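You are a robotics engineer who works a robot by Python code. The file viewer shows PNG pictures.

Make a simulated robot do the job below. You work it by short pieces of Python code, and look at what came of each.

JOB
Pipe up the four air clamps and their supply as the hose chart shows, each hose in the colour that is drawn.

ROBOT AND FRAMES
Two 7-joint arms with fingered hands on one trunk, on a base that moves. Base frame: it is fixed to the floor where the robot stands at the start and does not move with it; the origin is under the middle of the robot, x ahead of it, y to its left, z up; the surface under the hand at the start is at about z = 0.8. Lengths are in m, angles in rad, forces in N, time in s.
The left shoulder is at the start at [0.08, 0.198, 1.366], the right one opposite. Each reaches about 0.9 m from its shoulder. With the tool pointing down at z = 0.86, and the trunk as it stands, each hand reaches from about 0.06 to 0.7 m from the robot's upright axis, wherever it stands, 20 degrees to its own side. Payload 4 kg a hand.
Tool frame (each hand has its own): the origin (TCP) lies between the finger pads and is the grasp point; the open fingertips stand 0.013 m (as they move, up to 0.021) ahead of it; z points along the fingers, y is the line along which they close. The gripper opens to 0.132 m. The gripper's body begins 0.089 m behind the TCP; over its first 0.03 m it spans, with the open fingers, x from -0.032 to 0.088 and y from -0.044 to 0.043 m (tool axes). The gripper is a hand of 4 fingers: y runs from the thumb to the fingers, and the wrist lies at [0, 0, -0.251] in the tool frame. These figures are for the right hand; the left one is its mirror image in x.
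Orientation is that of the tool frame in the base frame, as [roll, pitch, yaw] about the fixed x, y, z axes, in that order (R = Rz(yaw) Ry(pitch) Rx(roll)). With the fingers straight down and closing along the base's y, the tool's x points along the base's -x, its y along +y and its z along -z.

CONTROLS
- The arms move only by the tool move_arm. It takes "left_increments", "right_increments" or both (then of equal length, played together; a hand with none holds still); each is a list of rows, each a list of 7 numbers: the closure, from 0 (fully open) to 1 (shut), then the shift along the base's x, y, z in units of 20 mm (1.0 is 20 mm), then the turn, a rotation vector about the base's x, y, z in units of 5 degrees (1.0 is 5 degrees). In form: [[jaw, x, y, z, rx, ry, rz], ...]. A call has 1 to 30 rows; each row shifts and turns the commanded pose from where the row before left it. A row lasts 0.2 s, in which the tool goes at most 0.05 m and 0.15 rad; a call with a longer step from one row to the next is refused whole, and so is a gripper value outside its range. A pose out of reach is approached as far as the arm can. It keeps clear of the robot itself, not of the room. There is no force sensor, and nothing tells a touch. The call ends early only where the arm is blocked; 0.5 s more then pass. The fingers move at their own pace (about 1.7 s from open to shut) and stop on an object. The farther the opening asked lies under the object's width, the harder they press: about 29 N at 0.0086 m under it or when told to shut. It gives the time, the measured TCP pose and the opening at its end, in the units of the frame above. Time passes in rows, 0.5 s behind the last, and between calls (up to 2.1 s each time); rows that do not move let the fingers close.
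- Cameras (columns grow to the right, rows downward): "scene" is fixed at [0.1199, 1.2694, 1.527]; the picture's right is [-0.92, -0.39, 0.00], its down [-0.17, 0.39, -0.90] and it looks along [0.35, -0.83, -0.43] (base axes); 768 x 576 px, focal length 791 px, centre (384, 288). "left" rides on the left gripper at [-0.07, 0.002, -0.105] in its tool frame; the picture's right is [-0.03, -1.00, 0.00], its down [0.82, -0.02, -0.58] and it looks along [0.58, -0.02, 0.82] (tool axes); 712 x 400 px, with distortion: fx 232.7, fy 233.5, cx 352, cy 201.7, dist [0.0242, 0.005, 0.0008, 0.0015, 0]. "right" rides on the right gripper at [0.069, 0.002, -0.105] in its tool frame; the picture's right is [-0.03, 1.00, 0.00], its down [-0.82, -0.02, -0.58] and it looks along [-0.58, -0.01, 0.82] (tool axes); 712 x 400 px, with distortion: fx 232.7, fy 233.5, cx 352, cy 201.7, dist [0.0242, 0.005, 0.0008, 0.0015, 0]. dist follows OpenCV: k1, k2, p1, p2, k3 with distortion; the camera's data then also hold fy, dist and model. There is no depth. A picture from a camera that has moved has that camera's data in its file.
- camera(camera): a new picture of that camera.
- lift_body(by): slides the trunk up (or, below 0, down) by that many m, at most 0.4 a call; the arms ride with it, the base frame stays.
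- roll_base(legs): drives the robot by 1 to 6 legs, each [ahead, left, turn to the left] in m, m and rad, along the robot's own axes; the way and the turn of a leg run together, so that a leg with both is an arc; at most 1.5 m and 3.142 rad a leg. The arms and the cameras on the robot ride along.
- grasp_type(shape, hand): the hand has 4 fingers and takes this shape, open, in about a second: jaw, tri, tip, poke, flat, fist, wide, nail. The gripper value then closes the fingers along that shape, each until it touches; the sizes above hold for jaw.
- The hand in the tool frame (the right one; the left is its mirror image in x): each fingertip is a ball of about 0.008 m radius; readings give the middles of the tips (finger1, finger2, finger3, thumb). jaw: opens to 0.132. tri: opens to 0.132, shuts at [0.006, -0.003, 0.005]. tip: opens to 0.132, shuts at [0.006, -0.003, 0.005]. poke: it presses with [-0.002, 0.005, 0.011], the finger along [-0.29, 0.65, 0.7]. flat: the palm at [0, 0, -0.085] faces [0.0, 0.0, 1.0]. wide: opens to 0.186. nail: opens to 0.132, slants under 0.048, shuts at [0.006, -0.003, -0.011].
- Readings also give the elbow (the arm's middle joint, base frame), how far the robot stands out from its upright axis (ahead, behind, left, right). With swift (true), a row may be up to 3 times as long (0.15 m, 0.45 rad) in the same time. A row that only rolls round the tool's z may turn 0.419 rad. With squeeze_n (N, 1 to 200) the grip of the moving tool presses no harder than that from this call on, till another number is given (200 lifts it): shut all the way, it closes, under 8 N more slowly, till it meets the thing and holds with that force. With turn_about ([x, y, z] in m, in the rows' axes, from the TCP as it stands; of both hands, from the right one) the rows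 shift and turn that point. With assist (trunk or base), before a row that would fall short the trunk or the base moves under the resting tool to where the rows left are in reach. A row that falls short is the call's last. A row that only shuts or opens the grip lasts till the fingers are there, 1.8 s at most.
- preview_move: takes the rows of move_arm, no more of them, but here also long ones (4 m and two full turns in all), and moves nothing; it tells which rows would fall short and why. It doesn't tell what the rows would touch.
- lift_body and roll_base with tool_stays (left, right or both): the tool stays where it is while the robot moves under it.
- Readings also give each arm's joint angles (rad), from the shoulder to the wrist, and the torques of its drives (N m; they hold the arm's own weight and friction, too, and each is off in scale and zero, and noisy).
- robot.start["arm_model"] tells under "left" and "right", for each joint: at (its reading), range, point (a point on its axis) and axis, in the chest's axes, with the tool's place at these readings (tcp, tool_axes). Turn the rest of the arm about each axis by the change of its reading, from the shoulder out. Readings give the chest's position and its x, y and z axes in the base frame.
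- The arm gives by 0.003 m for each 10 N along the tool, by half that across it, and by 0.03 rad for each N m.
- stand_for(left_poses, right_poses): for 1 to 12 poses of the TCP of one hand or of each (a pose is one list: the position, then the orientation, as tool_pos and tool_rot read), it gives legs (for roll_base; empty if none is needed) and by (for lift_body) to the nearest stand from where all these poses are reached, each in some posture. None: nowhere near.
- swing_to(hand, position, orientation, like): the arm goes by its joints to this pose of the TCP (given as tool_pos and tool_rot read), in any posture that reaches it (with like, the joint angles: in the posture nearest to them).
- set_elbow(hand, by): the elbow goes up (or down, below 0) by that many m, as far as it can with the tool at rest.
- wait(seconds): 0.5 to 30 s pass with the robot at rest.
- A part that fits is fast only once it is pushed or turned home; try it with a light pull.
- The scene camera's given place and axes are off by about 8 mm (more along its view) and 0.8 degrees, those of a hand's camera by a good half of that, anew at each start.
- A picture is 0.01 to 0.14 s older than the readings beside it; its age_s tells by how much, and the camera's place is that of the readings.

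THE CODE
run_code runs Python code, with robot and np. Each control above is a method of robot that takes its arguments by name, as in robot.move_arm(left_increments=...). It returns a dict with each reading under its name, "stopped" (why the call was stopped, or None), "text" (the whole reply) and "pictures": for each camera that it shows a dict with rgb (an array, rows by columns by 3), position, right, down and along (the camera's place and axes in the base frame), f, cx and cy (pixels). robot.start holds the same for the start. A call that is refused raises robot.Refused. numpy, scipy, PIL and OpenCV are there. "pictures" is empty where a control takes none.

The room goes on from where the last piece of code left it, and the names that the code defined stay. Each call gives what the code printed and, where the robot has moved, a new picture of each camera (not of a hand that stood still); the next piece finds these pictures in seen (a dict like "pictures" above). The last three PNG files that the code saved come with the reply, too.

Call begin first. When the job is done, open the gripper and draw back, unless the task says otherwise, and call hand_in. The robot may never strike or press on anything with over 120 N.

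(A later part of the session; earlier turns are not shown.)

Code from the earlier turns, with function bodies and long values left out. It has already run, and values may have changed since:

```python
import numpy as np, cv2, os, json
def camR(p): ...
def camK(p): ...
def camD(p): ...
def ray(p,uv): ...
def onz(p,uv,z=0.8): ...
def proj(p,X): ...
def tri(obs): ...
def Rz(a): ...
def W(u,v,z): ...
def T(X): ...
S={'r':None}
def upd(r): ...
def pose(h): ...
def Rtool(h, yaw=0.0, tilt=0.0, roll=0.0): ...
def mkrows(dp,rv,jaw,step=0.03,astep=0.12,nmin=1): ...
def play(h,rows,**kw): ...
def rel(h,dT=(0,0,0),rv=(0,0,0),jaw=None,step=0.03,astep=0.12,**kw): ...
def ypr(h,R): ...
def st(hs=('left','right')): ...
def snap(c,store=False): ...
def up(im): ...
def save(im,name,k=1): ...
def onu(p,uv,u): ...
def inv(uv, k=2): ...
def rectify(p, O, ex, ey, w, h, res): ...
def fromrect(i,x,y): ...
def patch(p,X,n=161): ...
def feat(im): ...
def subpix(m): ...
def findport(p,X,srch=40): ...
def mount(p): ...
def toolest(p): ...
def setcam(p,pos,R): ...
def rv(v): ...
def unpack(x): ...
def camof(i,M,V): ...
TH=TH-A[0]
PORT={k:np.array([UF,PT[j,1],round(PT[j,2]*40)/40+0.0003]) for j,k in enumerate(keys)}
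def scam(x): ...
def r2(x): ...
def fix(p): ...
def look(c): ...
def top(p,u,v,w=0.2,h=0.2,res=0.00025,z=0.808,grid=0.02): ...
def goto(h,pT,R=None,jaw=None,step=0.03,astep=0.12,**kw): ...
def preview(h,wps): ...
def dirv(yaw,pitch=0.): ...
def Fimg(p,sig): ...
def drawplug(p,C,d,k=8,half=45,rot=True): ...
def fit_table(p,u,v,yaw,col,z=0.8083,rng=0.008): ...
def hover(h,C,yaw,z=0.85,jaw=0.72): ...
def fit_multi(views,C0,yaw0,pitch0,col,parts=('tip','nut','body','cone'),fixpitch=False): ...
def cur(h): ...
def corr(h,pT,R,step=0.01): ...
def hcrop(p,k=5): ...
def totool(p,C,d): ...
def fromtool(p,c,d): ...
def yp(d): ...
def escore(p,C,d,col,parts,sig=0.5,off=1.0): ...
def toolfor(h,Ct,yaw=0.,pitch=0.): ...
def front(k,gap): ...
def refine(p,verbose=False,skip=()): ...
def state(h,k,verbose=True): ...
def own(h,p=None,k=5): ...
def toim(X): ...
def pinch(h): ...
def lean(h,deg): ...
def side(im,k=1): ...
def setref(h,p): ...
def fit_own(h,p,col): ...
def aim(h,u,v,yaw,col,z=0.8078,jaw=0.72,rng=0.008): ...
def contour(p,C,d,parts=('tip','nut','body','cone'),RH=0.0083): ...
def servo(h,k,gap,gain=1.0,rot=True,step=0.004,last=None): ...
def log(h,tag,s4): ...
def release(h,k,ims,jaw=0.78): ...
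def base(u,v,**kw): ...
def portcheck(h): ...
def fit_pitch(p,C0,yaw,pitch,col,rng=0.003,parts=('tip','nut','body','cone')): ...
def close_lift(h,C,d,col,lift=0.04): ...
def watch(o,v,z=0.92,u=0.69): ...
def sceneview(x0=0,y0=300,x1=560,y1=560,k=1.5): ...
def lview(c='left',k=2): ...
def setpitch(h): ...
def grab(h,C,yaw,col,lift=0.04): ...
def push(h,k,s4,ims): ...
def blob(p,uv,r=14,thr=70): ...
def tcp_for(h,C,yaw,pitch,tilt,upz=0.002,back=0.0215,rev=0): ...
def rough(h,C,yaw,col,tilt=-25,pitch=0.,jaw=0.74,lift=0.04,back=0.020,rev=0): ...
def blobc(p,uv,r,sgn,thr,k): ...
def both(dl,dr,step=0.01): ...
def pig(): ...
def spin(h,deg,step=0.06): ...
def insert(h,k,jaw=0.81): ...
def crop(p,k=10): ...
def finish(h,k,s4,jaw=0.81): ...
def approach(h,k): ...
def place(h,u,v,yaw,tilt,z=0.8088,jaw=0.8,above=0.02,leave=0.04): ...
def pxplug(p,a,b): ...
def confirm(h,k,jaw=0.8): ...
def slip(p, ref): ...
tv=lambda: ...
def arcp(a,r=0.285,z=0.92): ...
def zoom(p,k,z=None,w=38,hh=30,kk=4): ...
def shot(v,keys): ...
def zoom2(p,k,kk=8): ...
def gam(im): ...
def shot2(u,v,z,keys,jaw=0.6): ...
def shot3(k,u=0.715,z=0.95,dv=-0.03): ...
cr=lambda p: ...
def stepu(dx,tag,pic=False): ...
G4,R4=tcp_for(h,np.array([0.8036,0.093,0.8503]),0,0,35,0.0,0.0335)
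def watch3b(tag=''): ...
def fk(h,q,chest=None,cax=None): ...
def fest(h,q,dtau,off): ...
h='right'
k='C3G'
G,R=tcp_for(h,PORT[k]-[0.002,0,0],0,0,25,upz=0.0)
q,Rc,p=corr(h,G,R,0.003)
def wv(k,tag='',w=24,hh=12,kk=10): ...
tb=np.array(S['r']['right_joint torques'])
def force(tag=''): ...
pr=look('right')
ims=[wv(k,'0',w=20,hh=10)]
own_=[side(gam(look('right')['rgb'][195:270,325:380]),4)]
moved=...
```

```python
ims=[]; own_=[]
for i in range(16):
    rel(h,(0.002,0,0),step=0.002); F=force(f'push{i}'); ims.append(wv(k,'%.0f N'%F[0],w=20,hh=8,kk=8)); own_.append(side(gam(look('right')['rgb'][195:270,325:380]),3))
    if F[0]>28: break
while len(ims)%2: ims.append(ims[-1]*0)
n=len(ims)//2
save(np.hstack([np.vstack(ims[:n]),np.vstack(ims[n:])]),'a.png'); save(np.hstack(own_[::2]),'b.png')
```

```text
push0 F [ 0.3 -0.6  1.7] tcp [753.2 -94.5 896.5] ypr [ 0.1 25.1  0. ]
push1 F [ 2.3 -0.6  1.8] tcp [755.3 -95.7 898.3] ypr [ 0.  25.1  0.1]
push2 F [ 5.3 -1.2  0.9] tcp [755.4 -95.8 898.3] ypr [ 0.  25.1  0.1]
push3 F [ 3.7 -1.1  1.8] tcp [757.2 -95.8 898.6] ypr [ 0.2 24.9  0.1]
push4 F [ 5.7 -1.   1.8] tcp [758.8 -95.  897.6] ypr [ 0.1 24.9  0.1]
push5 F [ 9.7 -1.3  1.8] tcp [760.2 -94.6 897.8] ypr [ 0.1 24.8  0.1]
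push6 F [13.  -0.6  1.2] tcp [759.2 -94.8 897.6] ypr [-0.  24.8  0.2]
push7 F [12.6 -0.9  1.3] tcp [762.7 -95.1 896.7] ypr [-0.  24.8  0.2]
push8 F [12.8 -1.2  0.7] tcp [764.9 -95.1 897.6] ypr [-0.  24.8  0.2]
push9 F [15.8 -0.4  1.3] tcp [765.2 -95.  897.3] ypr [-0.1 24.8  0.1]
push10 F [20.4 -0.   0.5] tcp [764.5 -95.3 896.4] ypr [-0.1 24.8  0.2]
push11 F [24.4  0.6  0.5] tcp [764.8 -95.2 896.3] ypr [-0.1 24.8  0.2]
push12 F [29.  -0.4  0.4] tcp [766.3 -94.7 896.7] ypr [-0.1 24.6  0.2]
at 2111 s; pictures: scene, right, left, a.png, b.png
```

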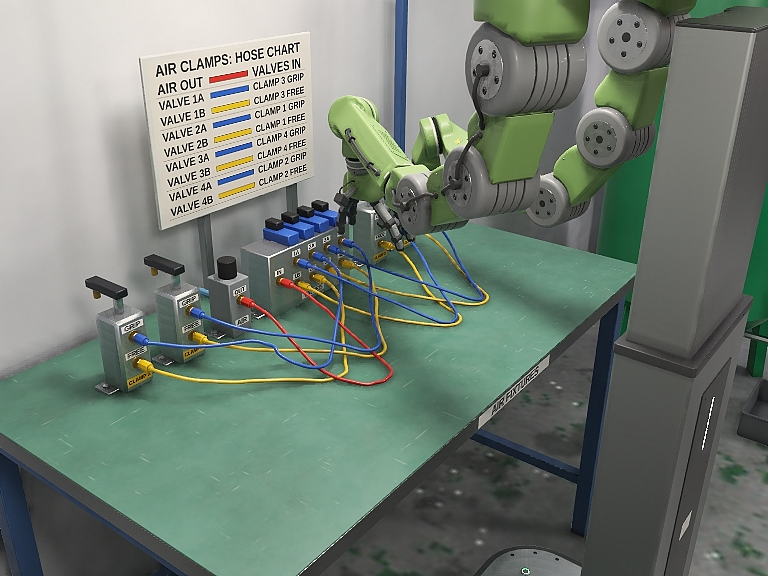

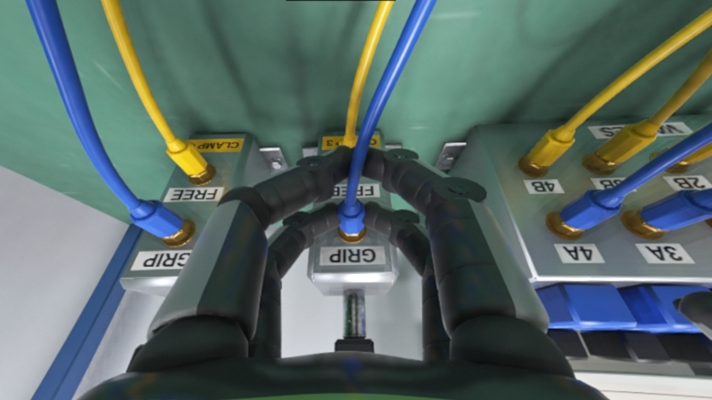

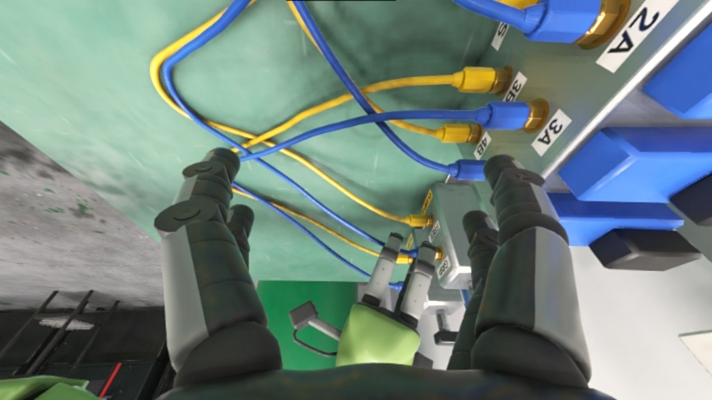

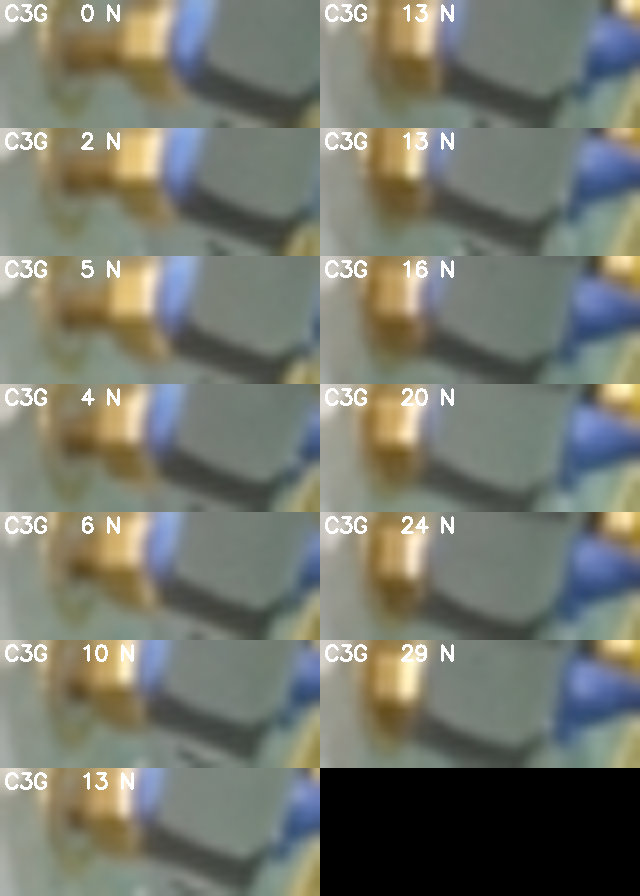

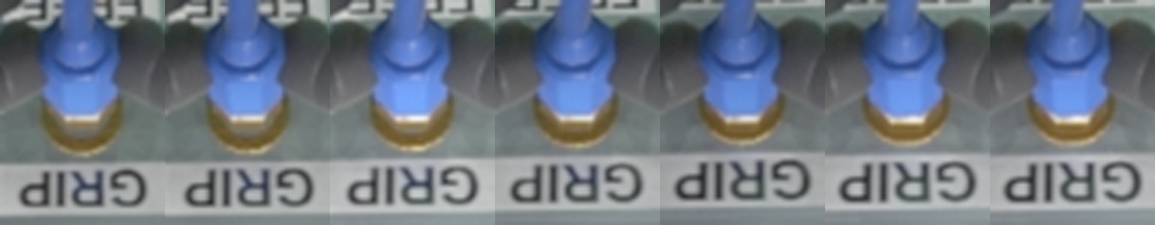

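```python
ims=[]; own_=[]
def rec(F): ims.append(wv(k,'%.0f N'%F[0],w=20,hh=8,kk=8)); own_.append(side(gam(look('right')['rgb'][195:270,325:380]),3))
for i in range(4):
    rel(h,(0.002,0,0),step=0.002); F=force(f'push{i}'); rec(F)
    if F[0]>40: break
upd(robot.wait(seconds=1.0))
for i in range(20):
    rel(h,(-0.004 if F[0]>8 else -0.0015,0,0),step=0.002); F=force(f'back{i}')
    if F[0]<3: rec(F)
    if F[0]<-17 or (F[0]<-6 and T(pose(h)[0])[0]<0.7622): break
while len(ims)%2: ims.append(ims[-1]*0)
n=len(ims)//2
save(np.hstack([np.vstack(ims[:n]),np.vstack(ims[n:])]),'a.png'); save(np.hstack(own_),'b.png')
```

```text
push0 F [32.6 -0.2 -0.9] tcp [766.5 -94.7 896.5] ypr [-0.1 24.6  0.3]
push1 F [35.8 -0.2  0.4] tcp [766.7 -94.7 896.6] ypr [-0.2 24.4  0.3]
push2 F [37.2 -0.2  0.8] tcp [769.  -94.9 894.9] ypr [-0.2 24.5  0.4]
push3 F [39.4  0.8 -0.1] tcp [769.5 -95.2 895.5] ypr [-0.3 24.5  0.4]
back0 F [29.6  1.5  1.9] tcp [769.4 -96.1 895.6] ypr [-0.2 24.5  0.3]
back1 F [23.1 -0.   2. ] tcp [767.3 -94.3 895.5] ypr [-0.1 24.8  0.3]
back2 F [17.8 -0.3  1.8] tcp [767.1 -94.3 895.5] ypr [-0.  24.8  0.2]
back3 F [ 5.2 -0.6  3.5] tcp [768.8 -95.8 896.7] ypr [ 0.  24.8  0.2]
back4 F [ 2.8 -0.7  4.6] tcp [768.7 -95.8 896.8] ypr [ 0.  24.8  0.2]
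back5 F [-0.4 -1.7  5.6] tcp [768.4 -96.  897. ] ypr [ 0.1 24.9  0.1]
back6 F [-3.2 -1.8  5.9] tcp [767.6 -95.  896.8] ypr [ 0.2 24.9 -0. ]
back7 F [-5.4 -2.8  5.4] tcp [767.4 -95.3 897. ] ypr [ 0.3 25.  -0.1]
back8 F [-9.5 -3.1  7.1] tcp [767.3 -96.3 897. ] ypr [ 0.3 25.  -0.1]
back9 F [-12.5  -2.7   6.4] tcp [767.  -96.3 897.1] ypr [ 0.4 25.  -0.2]
back10 F [-15.   -3.2   6.7] tcp [766.1 -95.1 897.8] ypr [ 0.4 25.  -0.2]
back11 F [-13.2  -2.6   4.6] tcp [765.  -95.8 897.8] ypr [ 0.4 25.2 -0.1]
back12 F [-3.  -1.8  3.2] tcp [757.8 -97.5 898.8] ypr [ 0.3 25.2 -0. ]
back13 F [-0.8  0.   1. ] tcp [755.6 -95.4 897.6] ypr [ 0.1 25.2  0. ]
back14 F [-2.5 -0.1  1.7] tcp [753.6 -94.7 897.9] ypr [ 0.1 25.2  0. ]
back15 F [-0.3  0.1 -0.1] tcp [751.9 -93.9 897.3] ypr [ 0.1 25.2  0. ]
back16 F [-1.3  0.1  0.8] tcp [751.1 -94.9 897. ] ypr [ 0.1 25.2  0. ]
back17 F [-0.7  0.1  0.1] tcp [749.8 -95.2 897.9] ypr [ 0.1 25.2  0. ]
back18 F [-0.4  0.2 -0. ] tcp [748.4 -96.  898.3] ypr [ 0.1 25.2  0. ]
back19 F [-1.9 -0.   1. ] tcp [746.7 -94.6 898.2] ypr [ 0.1 25.2  0.1]
at 2126 s; pictures: scene, right, left, a.png
```

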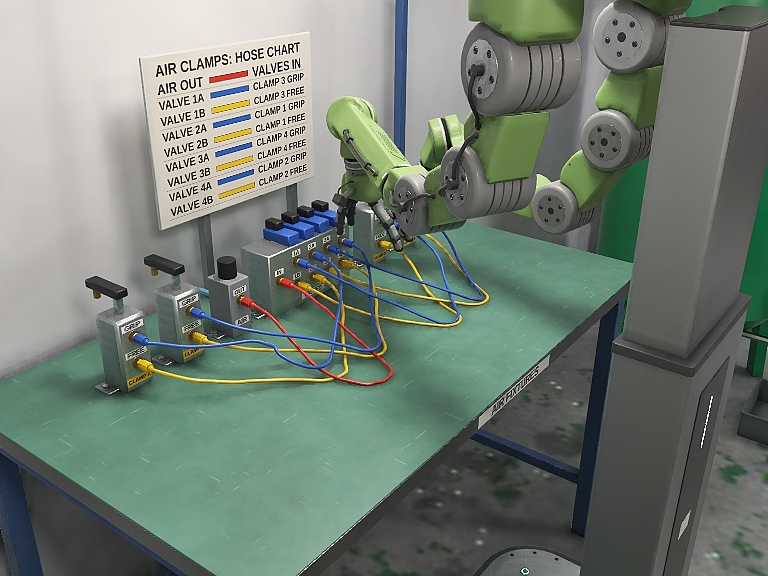

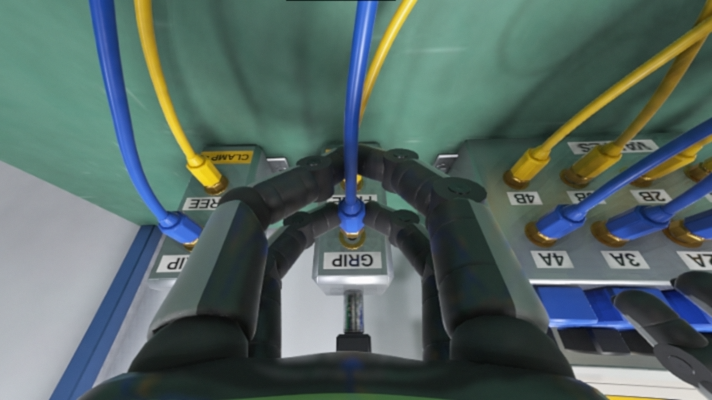

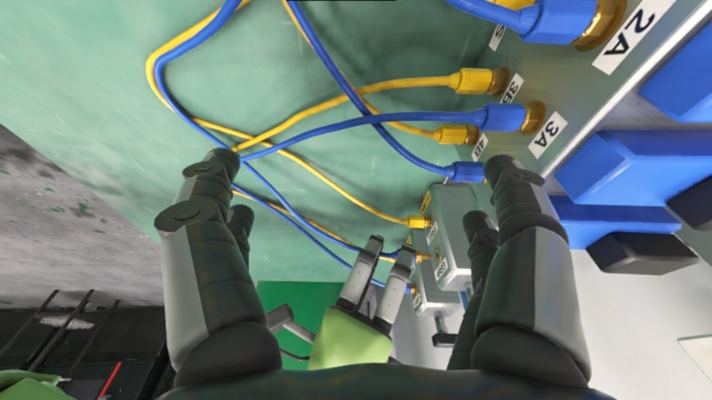

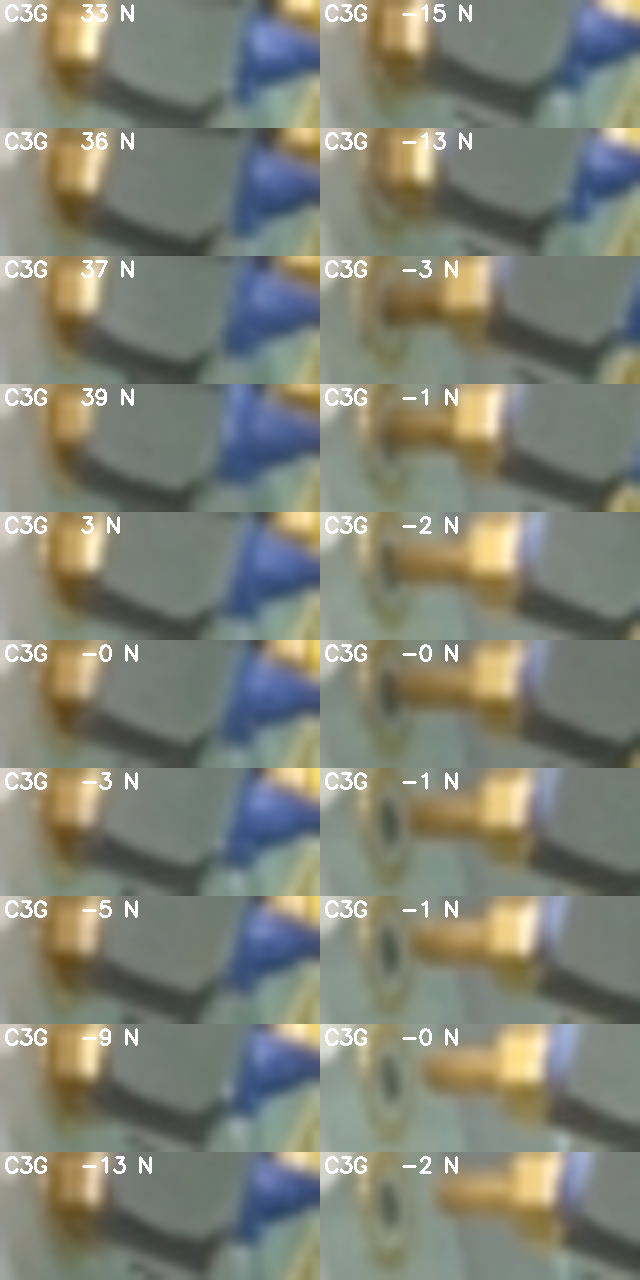

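```python
def two(k,col,C0):
    pl=look('left'); pr=look('right')
    C,yw,pt,sc_=fit_multi([pl,pr],C0,0,0,col,parts=[('tip','nut','cone'),('tip','nut','body','cone')])
    tip=C+0.013*dirv(yw,pt); print('tip-port',((tip-PORT[k])*1000).round(1),'yaw,pitch',round(yw,1),round(pt,1),round(sc_,2))
    out=[]
    for p in (pl,pr):
        kk=12; c=proj(p,W(*(PORT[k]-[0.012,0,0]))); x0,y0=int(c[0])-26,int(c[1])-26
        Mx=np.array([[kk,0,-x0*kk+(kk-1)/2],[0,kk,-y0*kk+(kk-1)/2]],float)
        im=gam(cv2.warpAffine(p['rgb'],Mx,(52*kk,52*kk),flags=cv2.INTER_CUBIC)).copy()
        X,N,_=contour(p,C,dirv(yw,pt)); uv=proj(p,X@Rz(TH).T)@Mx[:,:2].T+Mx[:,2]
        for q in uv: cv2.circle(im,(int(round(q[0])),int(round(q[1]))),2,(255,0,255),-1)
        for r_ in (0.003,0.010):
            for a in np.linspace(0,2*np.pi,16,endpoint=False):
                q=proj(p,W(*(PORT[k]+r_*np.array([0,np.cos(a),np.sin(a)]))))@Mx[:,:2].T+Mx[:,2]; cv2.circle(im,(int(round(q[0])),int(round(q[1]))),2,(0,255,0),-1)
        out.append(im[::-1,::-1])
    save(np.hstack(out),'a.png'); return C,yw,pt,pl,pr
C,yw,pt,pl,pr=two(k,'blue',front(k,0.007))
```

```text
Traceback (most recent call last):
  File "code17", line 6, in fit_multi
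    r=minimize(f,x,method='Nelder-Mead',options=dict(initial_simplex=np.r_[[x],x+np.diag([1,1,1,2,2.])],xatol=0.03,fatol=1e-4)); x=r.x
  File "code17", line 5, in <lambda>
    f=lambda x:-sum(escore(p,C0+x[:3]/1000,dirv(yaw0+x[3],pitch0+(0 if fixpitch else x[4])),col,pp,sig,off) for p,pp in zip(views,pl))
                ~~~^^^^^^^^^^^^^^^^^^^^^^^^^^^^^^^^^^^^^^^^^^^^^^^^^^^^^^^^^^^^^^^^^^^^^^^^^^^^^^^^^^^^^^^^^^^^^^^^^^^^^^^^^^^^^^^^^^^
  File "code17", line 5, in <genexpr>
    f=lambda x:-sum(escore(p,C0+x[:3]/1000,dirv(yaw0+x[3],pitch0+(0 if fixpitch else x[4])),col,pp,sig,off) for p,pp in zip(views,pl))
                    ~~~~~~^^^^^^^^^^^^^^^^^^^^^^^^^^^^^^^^^^^^^^^^^^^^^^^^^^^^^^^^^^^^^^^^^^^^^^^^^^^^^^^^^
  File "code22", line 25, in escore
    con=np.where(k%2==0,70.,{'y':140.,'b':-110.,'r':80.}[col]); e=(g(a-n*off)-g(a+n*off))/con
                            ~~~~~~~~~~~~~~~~~~~~~~~~~~~~^^^^^
KeyError: 'blue'
at 2129 s; pictures: none, as the robot has not moved
```

```python
C,yw,pt,pl,pr=two(k,'b',front(k,0.007))
```

```text
tip-port [-8.3  0.6  3.7] yaw,pitch -10.9 -3.2 0.32
at 2131 s; pictures: a.png
```

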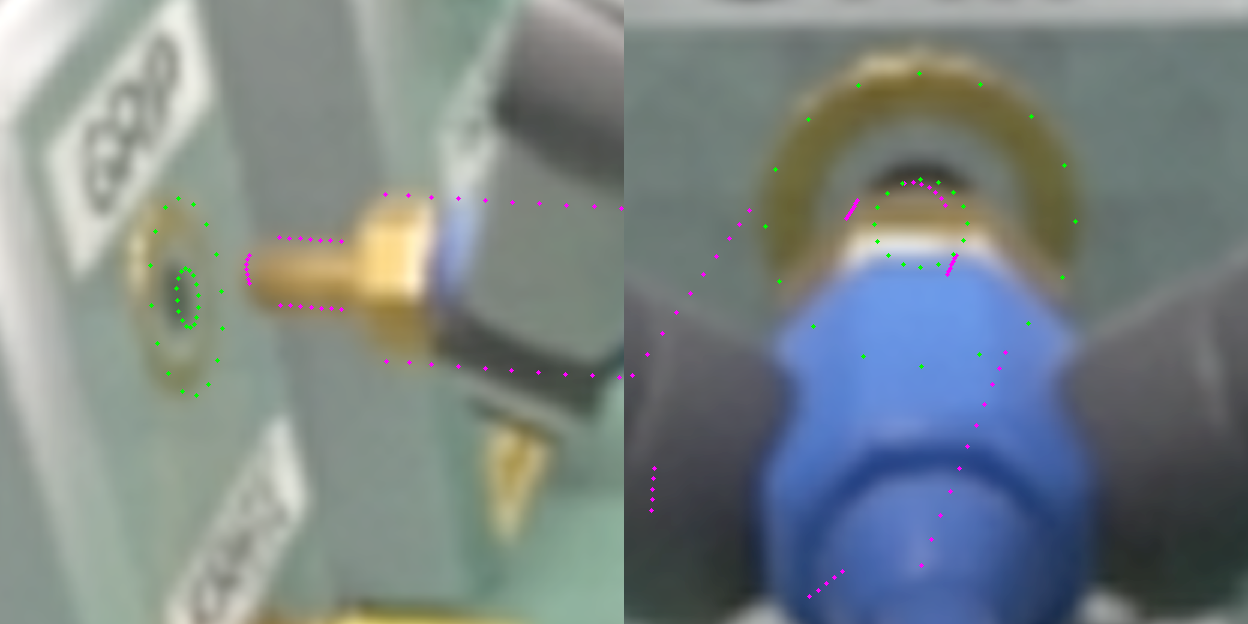

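```python
def twoview(k):
    out=[]
    for p in (look('left'),look('right')):
        kk=12; c=proj(p,W(*(PORT[k]-[0.012,0,0]))); x0,y0=int(c[0])-26,int(c[1])-20
        Mx=np.array([[kk,0,-x0*kk+(kk-1)/2],[0,kk,-y0*kk+(kk-1)/2]],float)
        out.append(gam(cv2.warpAffine(p['rgb'],Mx,(52*kk,40*kk),flags=cv2.INTER_CUBIC))[::-1,::-1])
    return np.hstack(out)
rel(h,(0.005,0,-0.0016),step=0.002); force('near'); upd(robot.wait(seconds=0.5)); save(twoview(k),'a.png')
```

```text
near F [-0.5  0.1  0.3] tcp [750.5 -94.4 895.5] ypr [ 0.2 24.9  0.1]
at 2135 s; pictures: scene, right, a.png
```

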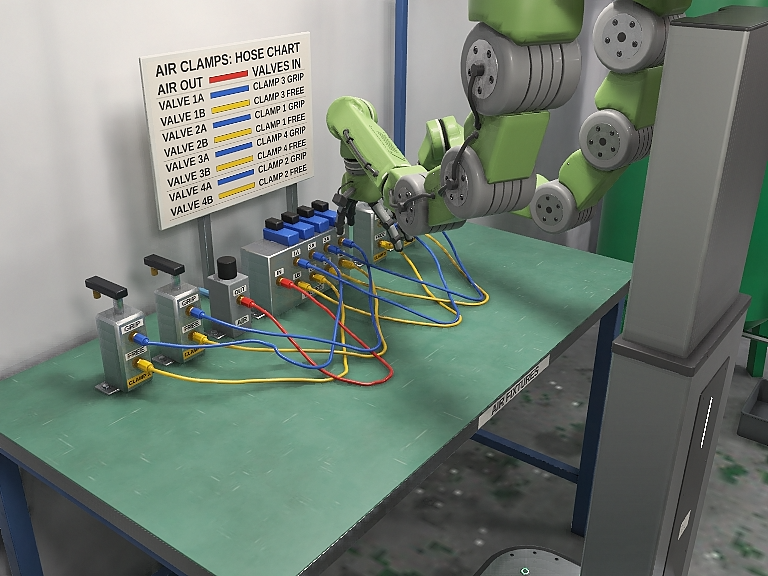

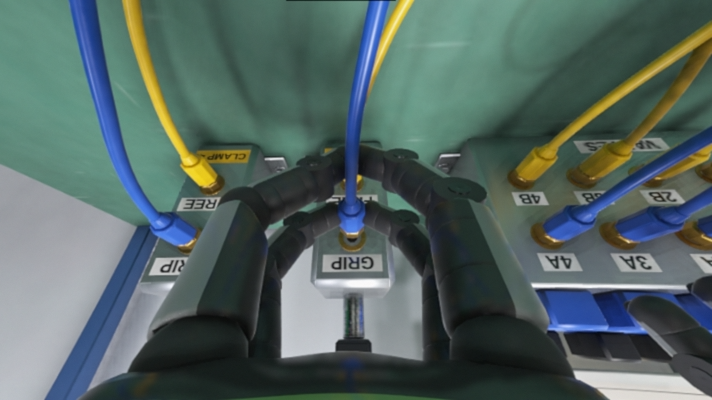

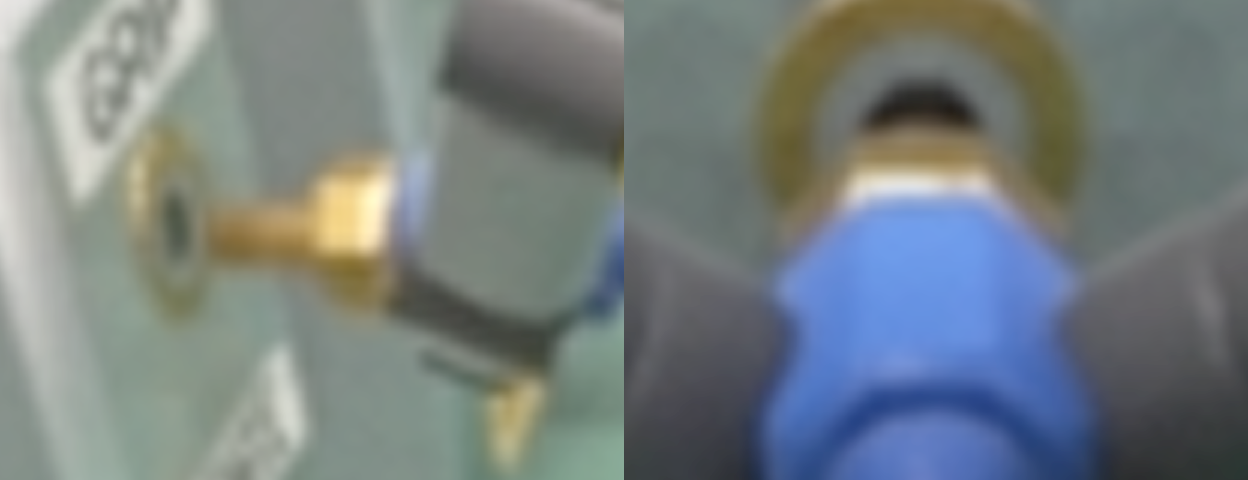

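```python
rel(h,(0.0015,0,0.001),step=0.002); force('up'); ims=[twoview(k)]
for i in range(3):
    rel(h,(0.002,0,0),step=0.002); F=force(f'in{i}')
    if F[0]>6: break
ims.append(twoview(k)); save(np.vstack(ims),'a.png')
```

```text
up F [-0.7 -0.2  0.2] tcp [754.  -94.7 896.5] ypr [ 0.  25.2 -0.1]
in0 F [-2.2  0.1  1.6] tcp [755.5 -94.4 896.7] ypr [ 0.  25.2 -0.1]
in1 F [-0.2  0.5  0.8] tcp [757.3 -93.7 896. ] ypr [ 0.1 25.1  0. ]
in2 F [0.8 0.8 1.2] tcp [757.2 -93.6 896.6] ypr [ 0.  25.   0.1]
at 2137 s; pictures: scene, right, a.png
```

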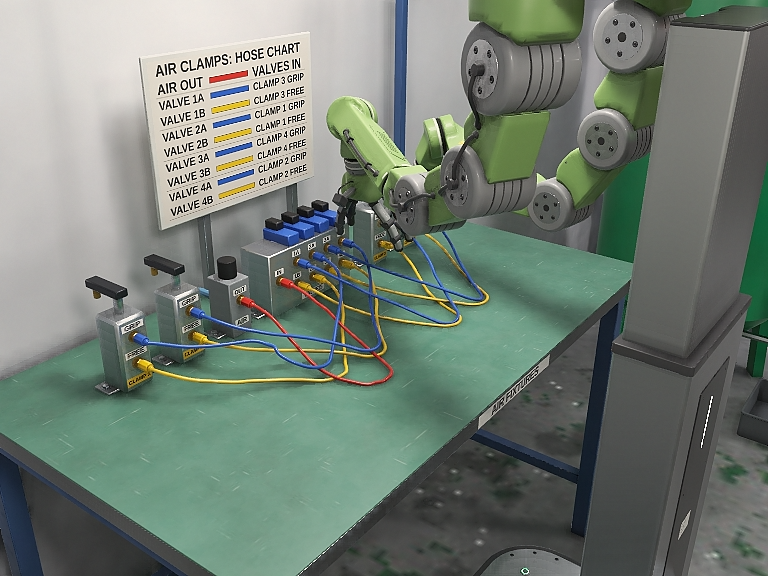

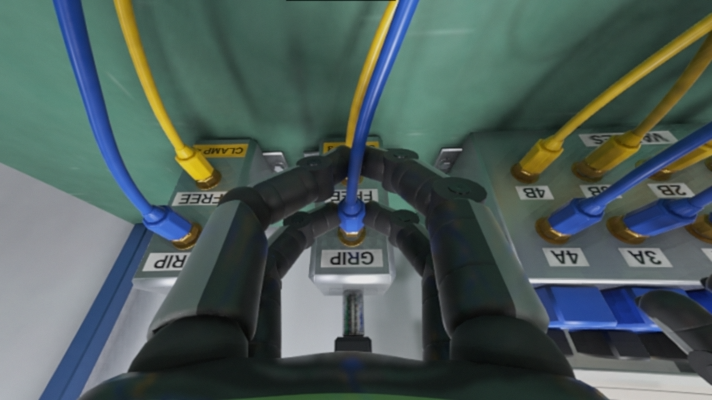

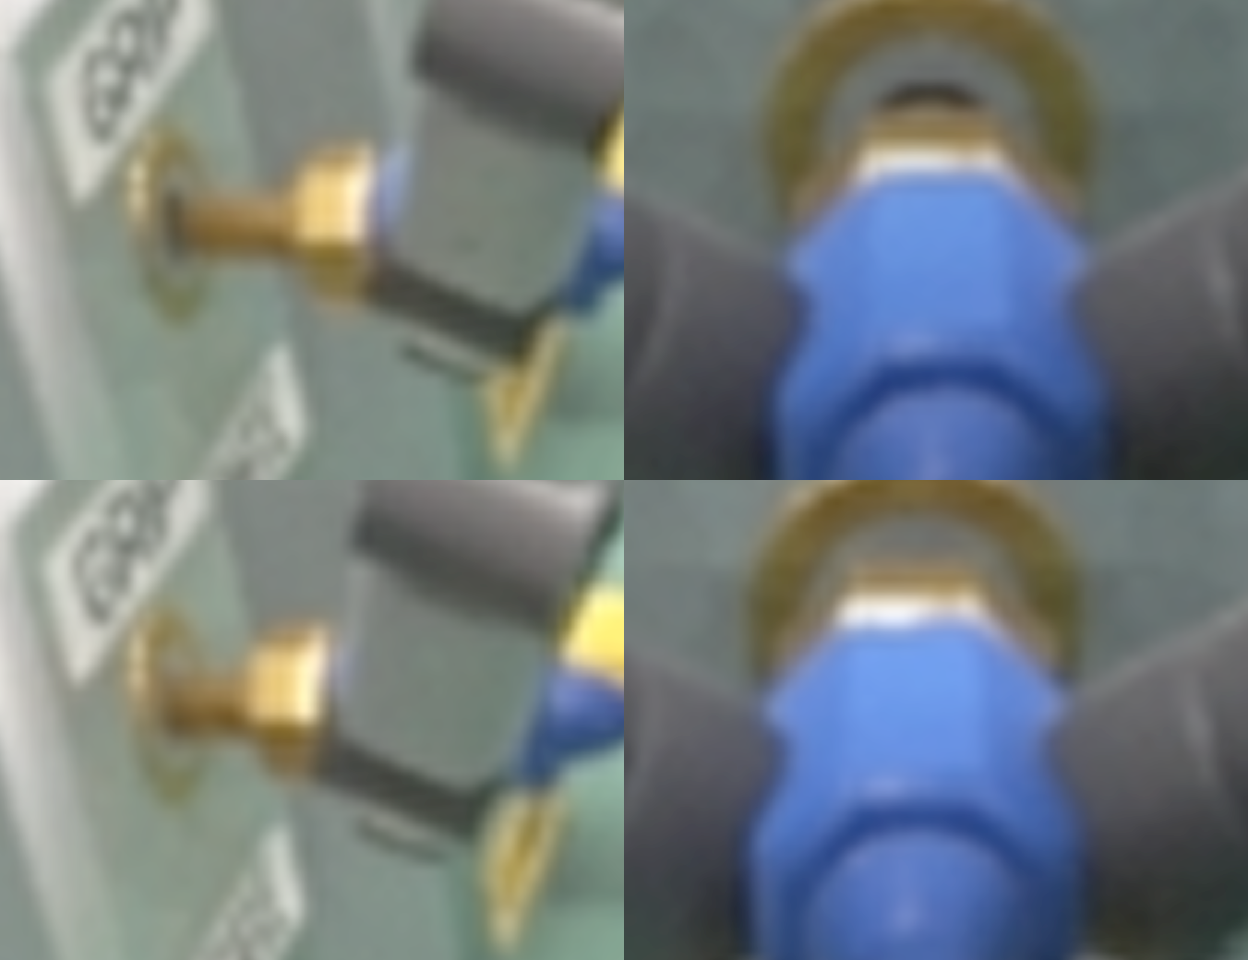

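```python
def home(fmax=26,n=14,lat=True):
    for i in range(n):
        rel(h,(0.002,0,0),step=0.002); F=force(f'push{i}')
        if F[0]>fmax: break
    return F
def ease(F,fend=5.0):
    for i in range(12):
        if F[0]<=fend: break
        dx=float(np.clip((F[0]-fend+1)/2.6,1.0,3.5))/1000
        rel(h,(-dx,0,0),step=0.002); F=force(f'ease{i}')
    return F
F=home(); ims=[twoview(k)]
if F[0]>26:
    F=ease(F); rel(h,jaw=0.78); upd(robot.wait(seconds=0.5)); force('open'); ims.append(twoview(k))
save(np.vstack(ims),'a.png')
```

```text
push0 F [ 4.1 -0.3  0.2] tcp [758.5 -94.4 897.6] ypr [ 0.  25.   0.1]
push1 F [ 5.4 -0.   0.8] tcp [758.8 -93.7 896.7] ypr [ 0.  25.   0.1]
push2 F [ 4.6 -0.1  1.5] tcp [760.7 -94.6 896.6] ypr [ 0.  25.   0.1]
push3 F [ 7.6 -0.2  0.9] tcp [761.2 -94.7 896.9] ypr [ 0.1 24.9  0.1]
push4 F [12.3 -0.4  0.3] tcp [764.  -94.6 897.7] ypr [ 0.1 24.8  0.2]
push5 F [15.  -0.5  0.1] tcp [765.  -94.9 895.8] ypr [ 0.1 24.8  0.2]
push6 F [10.  -0.7  2.2] tcp [767.4 -95.3 896.8] ypr [ 0.1 24.8  0.2]
push7 F [12.3 -0.8  0.8] tcp [769.  -95.2 897. ] ypr [ 0.1 24.8  0.2]
push8 F [18.6 -1.  -0.5] tcp [769.5 -95.3 896.9] ypr [ 0.1 24.8  0.2]
push9 F [22.9 -0.5 -1.1] tcp [768.3 -95.7 897. ] ypr [-0.  24.8  0.2]
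push10 F [26.7  0.5 -2.3] tcp [768.6 -95.6 896.8] ypr [-0.  24.8  0.2]
ease0 F [20.6  0.4  0.5] tcp [768.3 -95.5 897. ] ypr [-0.  24.8  0.2]
ease1 F [14.3  0.5  0.4] tcp [768.  -95.5 897. ] ypr [-0.1 24.9  0.1]
ease2 F [5.4 0.1 1.9] tcp [769.2 -94.3 895.8] ypr [-0.1 25.   0. ]
ease3 F [1.  0.4 2.8] tcp [768.9 -94.3 896. ] ypr [ 0.2 25.  -0. ]
open F [-1.5  0.1  1.5] tcp [768.2 -95.6 898. ] ypr [ 0.  25.1 -0. ]
at 2146 s; pictures: scene, right, a.png
```

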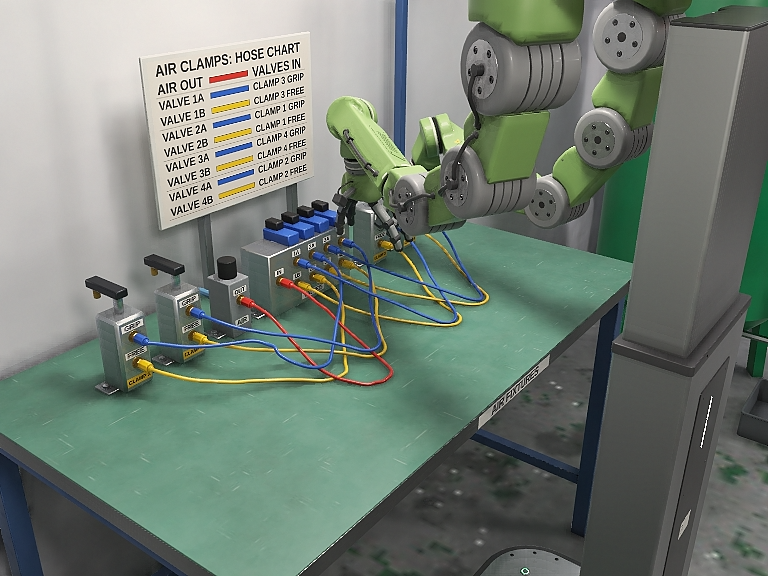

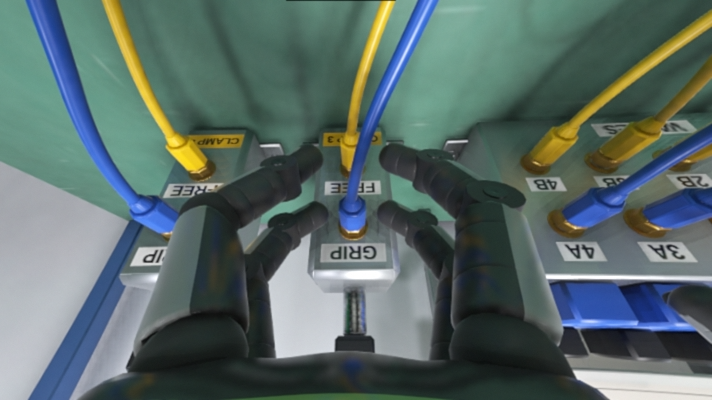

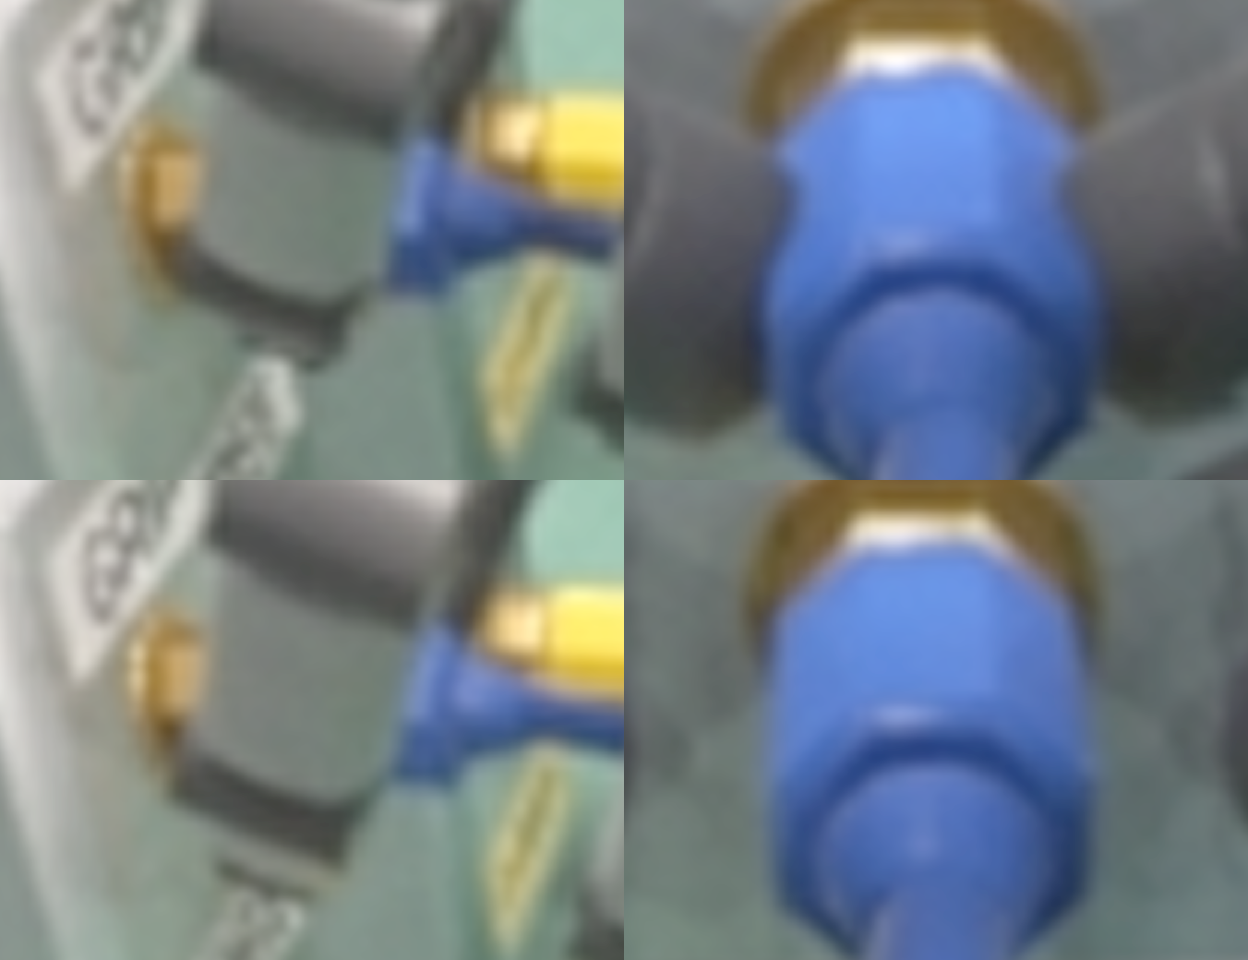

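```python
rel(h,(-0.004,0,0.02),step=0.006); rel(h,(-0.03,0,0.06),step=0.015)
save(wv('C3G','free'),'b.png')
goto('left',(0.67,0.10,0.985),Rtool('left',-90,15),step=0.02)
goto('left',(0.669,0.269,0.985),Rtool('left',-90,15),step=0.02)
goto('left',(0.669,0.269,0.959),Rtool('left',-90,15),step=0.02)
k='3B'
goto(h,(0.70,0.093,0.985),R4,jaw=0.82,step=0.02)
Gd=np.array([0.7455,0.093,0.93]); goto(h,Gd,R4,step=0.012); q,Rc,p=corr(h,Gd,R4,0.005); print(q)
tb=np.array(S['r']['right_joint torques']); print(tb); st()
```

```text
[0.7443 0.0924 0.9291]
[-0.99  9.13  9.73  7.04 -0.23 -0.63  0.04]
left T [0.6685 0.267  0.961 ] yaw,tilt,roll [-90.1  15.1   0.1] w 0.1311 q [-0.063, -0.099, 0.902, 1.196, 2.384, 2.569, -0.852]
right T [0.7436 0.0922 0.9294] yaw,tilt,roll [ 0.2 35.  -0. ] w 0.0236 q [-0.344, 0.002, 0.286, 1.686, 2.45, 1.665, 1.372]
base [0.1615 0.1666] -0.7 chest z 1.3686 t 2159.0
at 2159 s; pictures: scene, right, left, b.png
```

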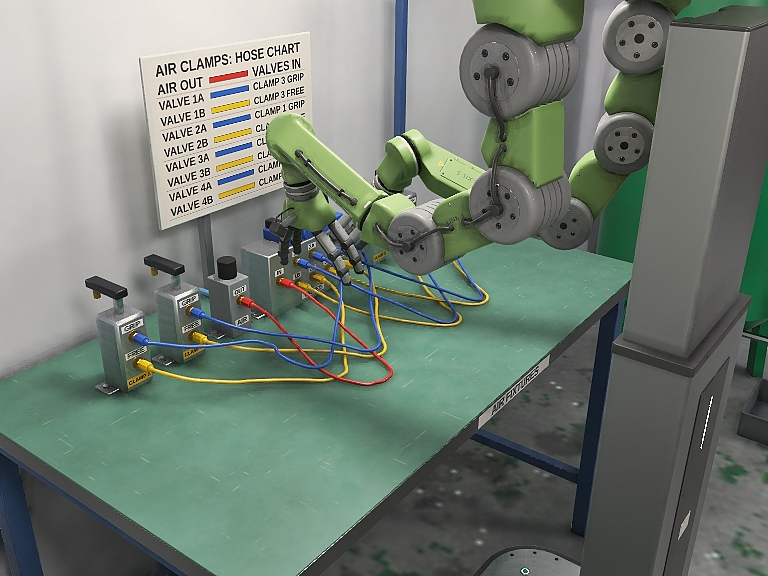

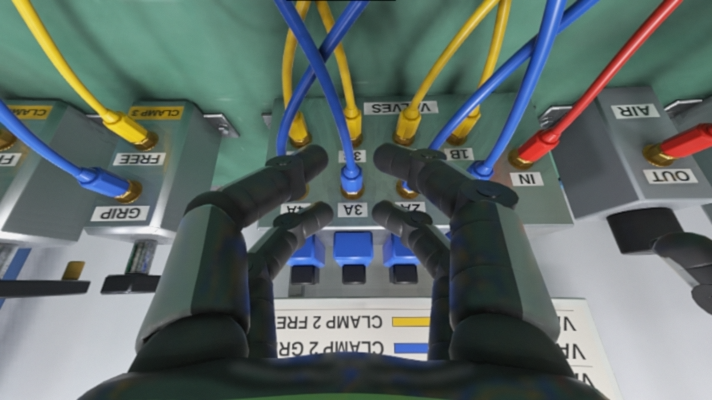

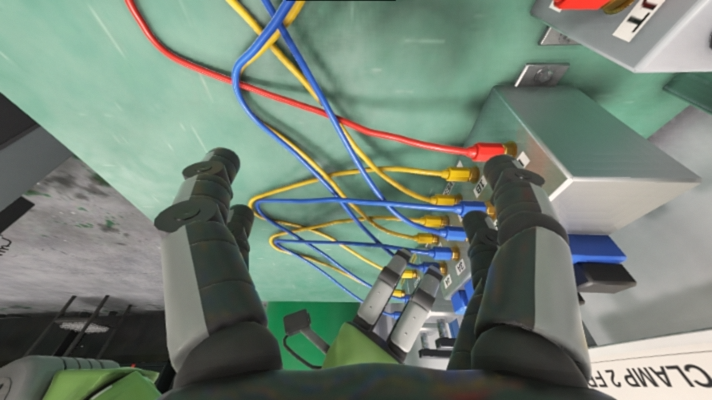

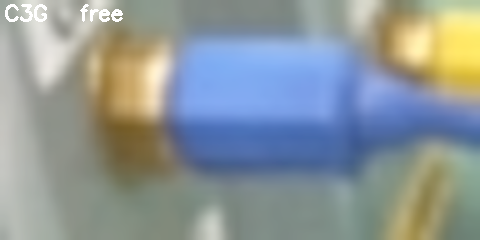

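```python
ims=[]
for i in range(3):
    rel(h,(0,0,-0.02),step=0.004); F=force(f'down{i}'); ims.append(look('right')['rgb'][0:330,120:600])
    if np.linalg.norm(F)>10: break
save(np.hstack(ims),'a.png')
pl=look('left'); save(side(pl['rgb'][130:350,230:520],4),'b.png')
```

```text
down0 F [ 0.7  0.3 -0.6] tcp [743.2  91.5 910.1] ypr [ 0.2 35.1 -0. ]
down1 F [-1.1 -0.4  0.1] tcp [742.5  90.7 891.9] ypr [ 0.2 35.1 -0. ]
down2 F [-0.1 -0.1 -2.6] tcp [743.1  91.8 870.1] ypr [ 0.3 35.  -0.1]
at 2163 s; pictures: scene, right, a.png, b.png
```

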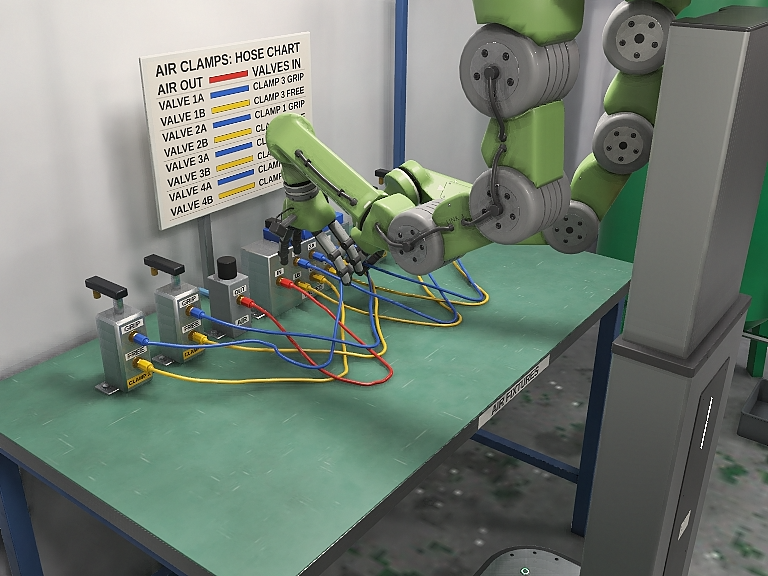

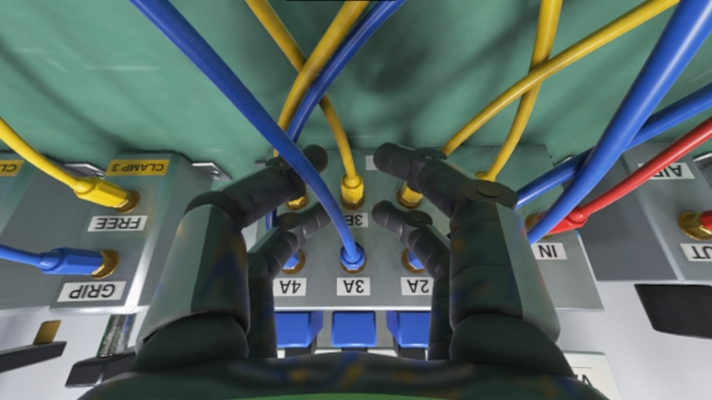

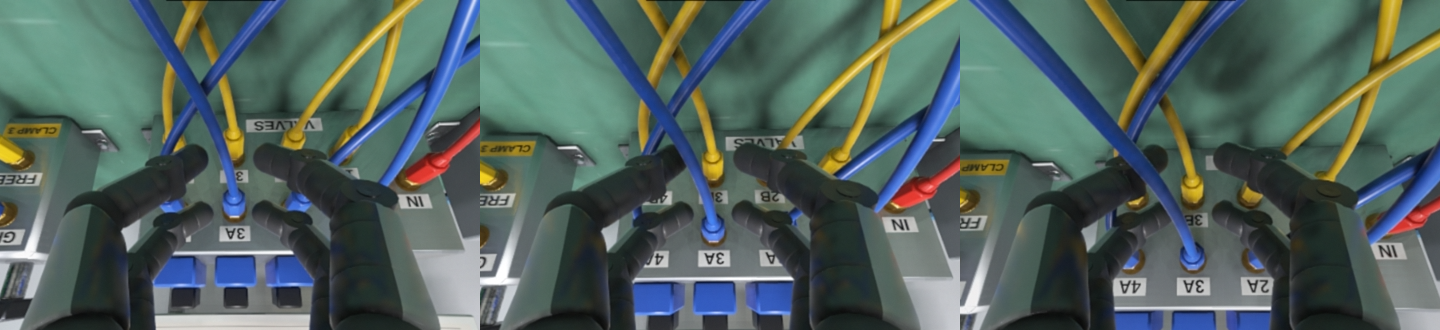

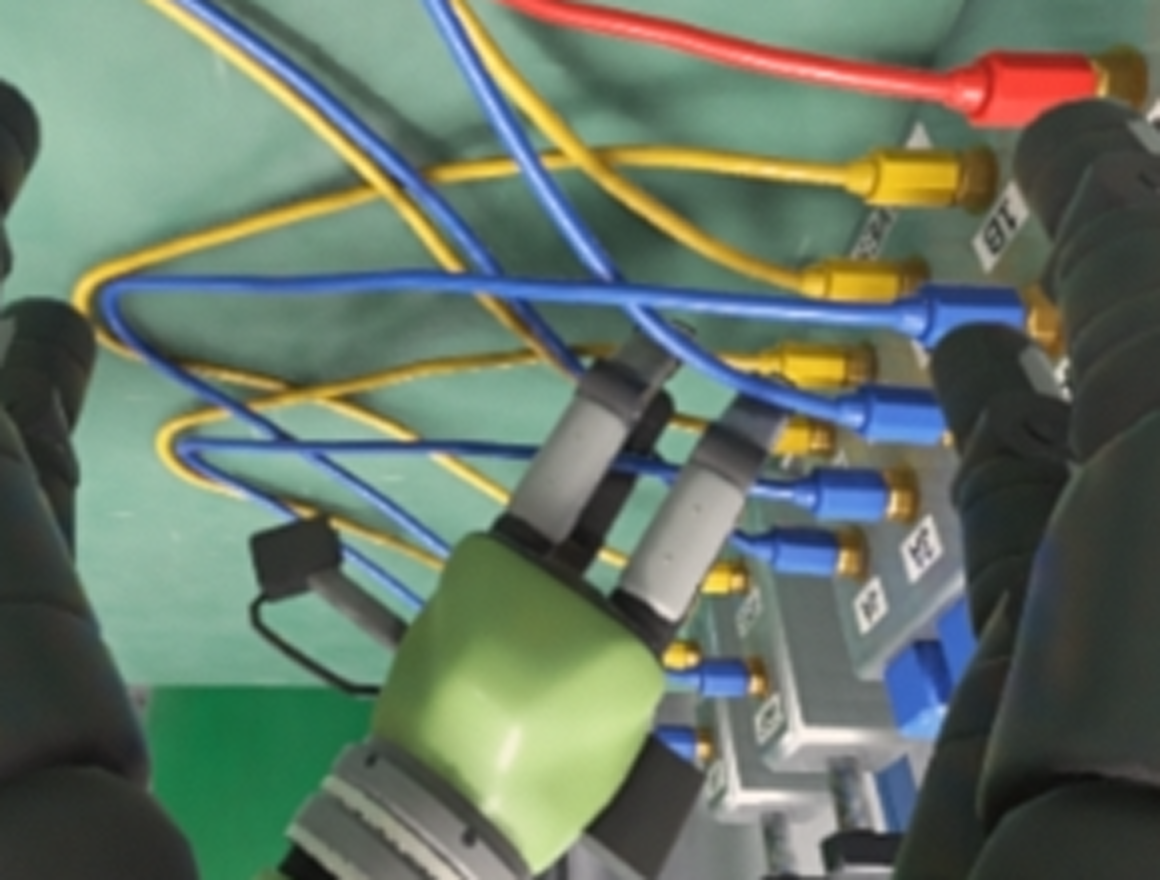

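```python
rel(h,(0,0.001,-0.012),step=0.004); force('d')
G5=np.array([0.7455,0.093,0.8458]); q,Rc,p=corr(h,G5,R4,0.004); F=force('d2'); print(q)
G5=np.array([0.7515,0.093,0.8458]); q,Rc,p=corr(h,G5,R4,0.003); F=force('fwd'); print(q)
save(watch3b('open'),'a.png'); pr=look('right'); save(side(gam(pr['rgb'][120:330,230:480]),4),'b.png')
```

```text
d F [-1.6 -0.2 -4.2] tcp [742.9  93.6 859.4] ypr [ 0.4 35.1 -0.2]
d2 F [-1.2 -1.6 -4. ] tcp [747.1  93.3 846. ] ypr [ 0. 35.  0.]
[0.7477 0.093  0.8458]
fwd F [ 3.  -1.  -4.1] tcp [749.4  93.3 844.3] ypr [-0.1 35.  -0.1]
[0.7496 0.0943 0.8447]
at 2167 s; pictures: scene, right, a.png, b.png
```

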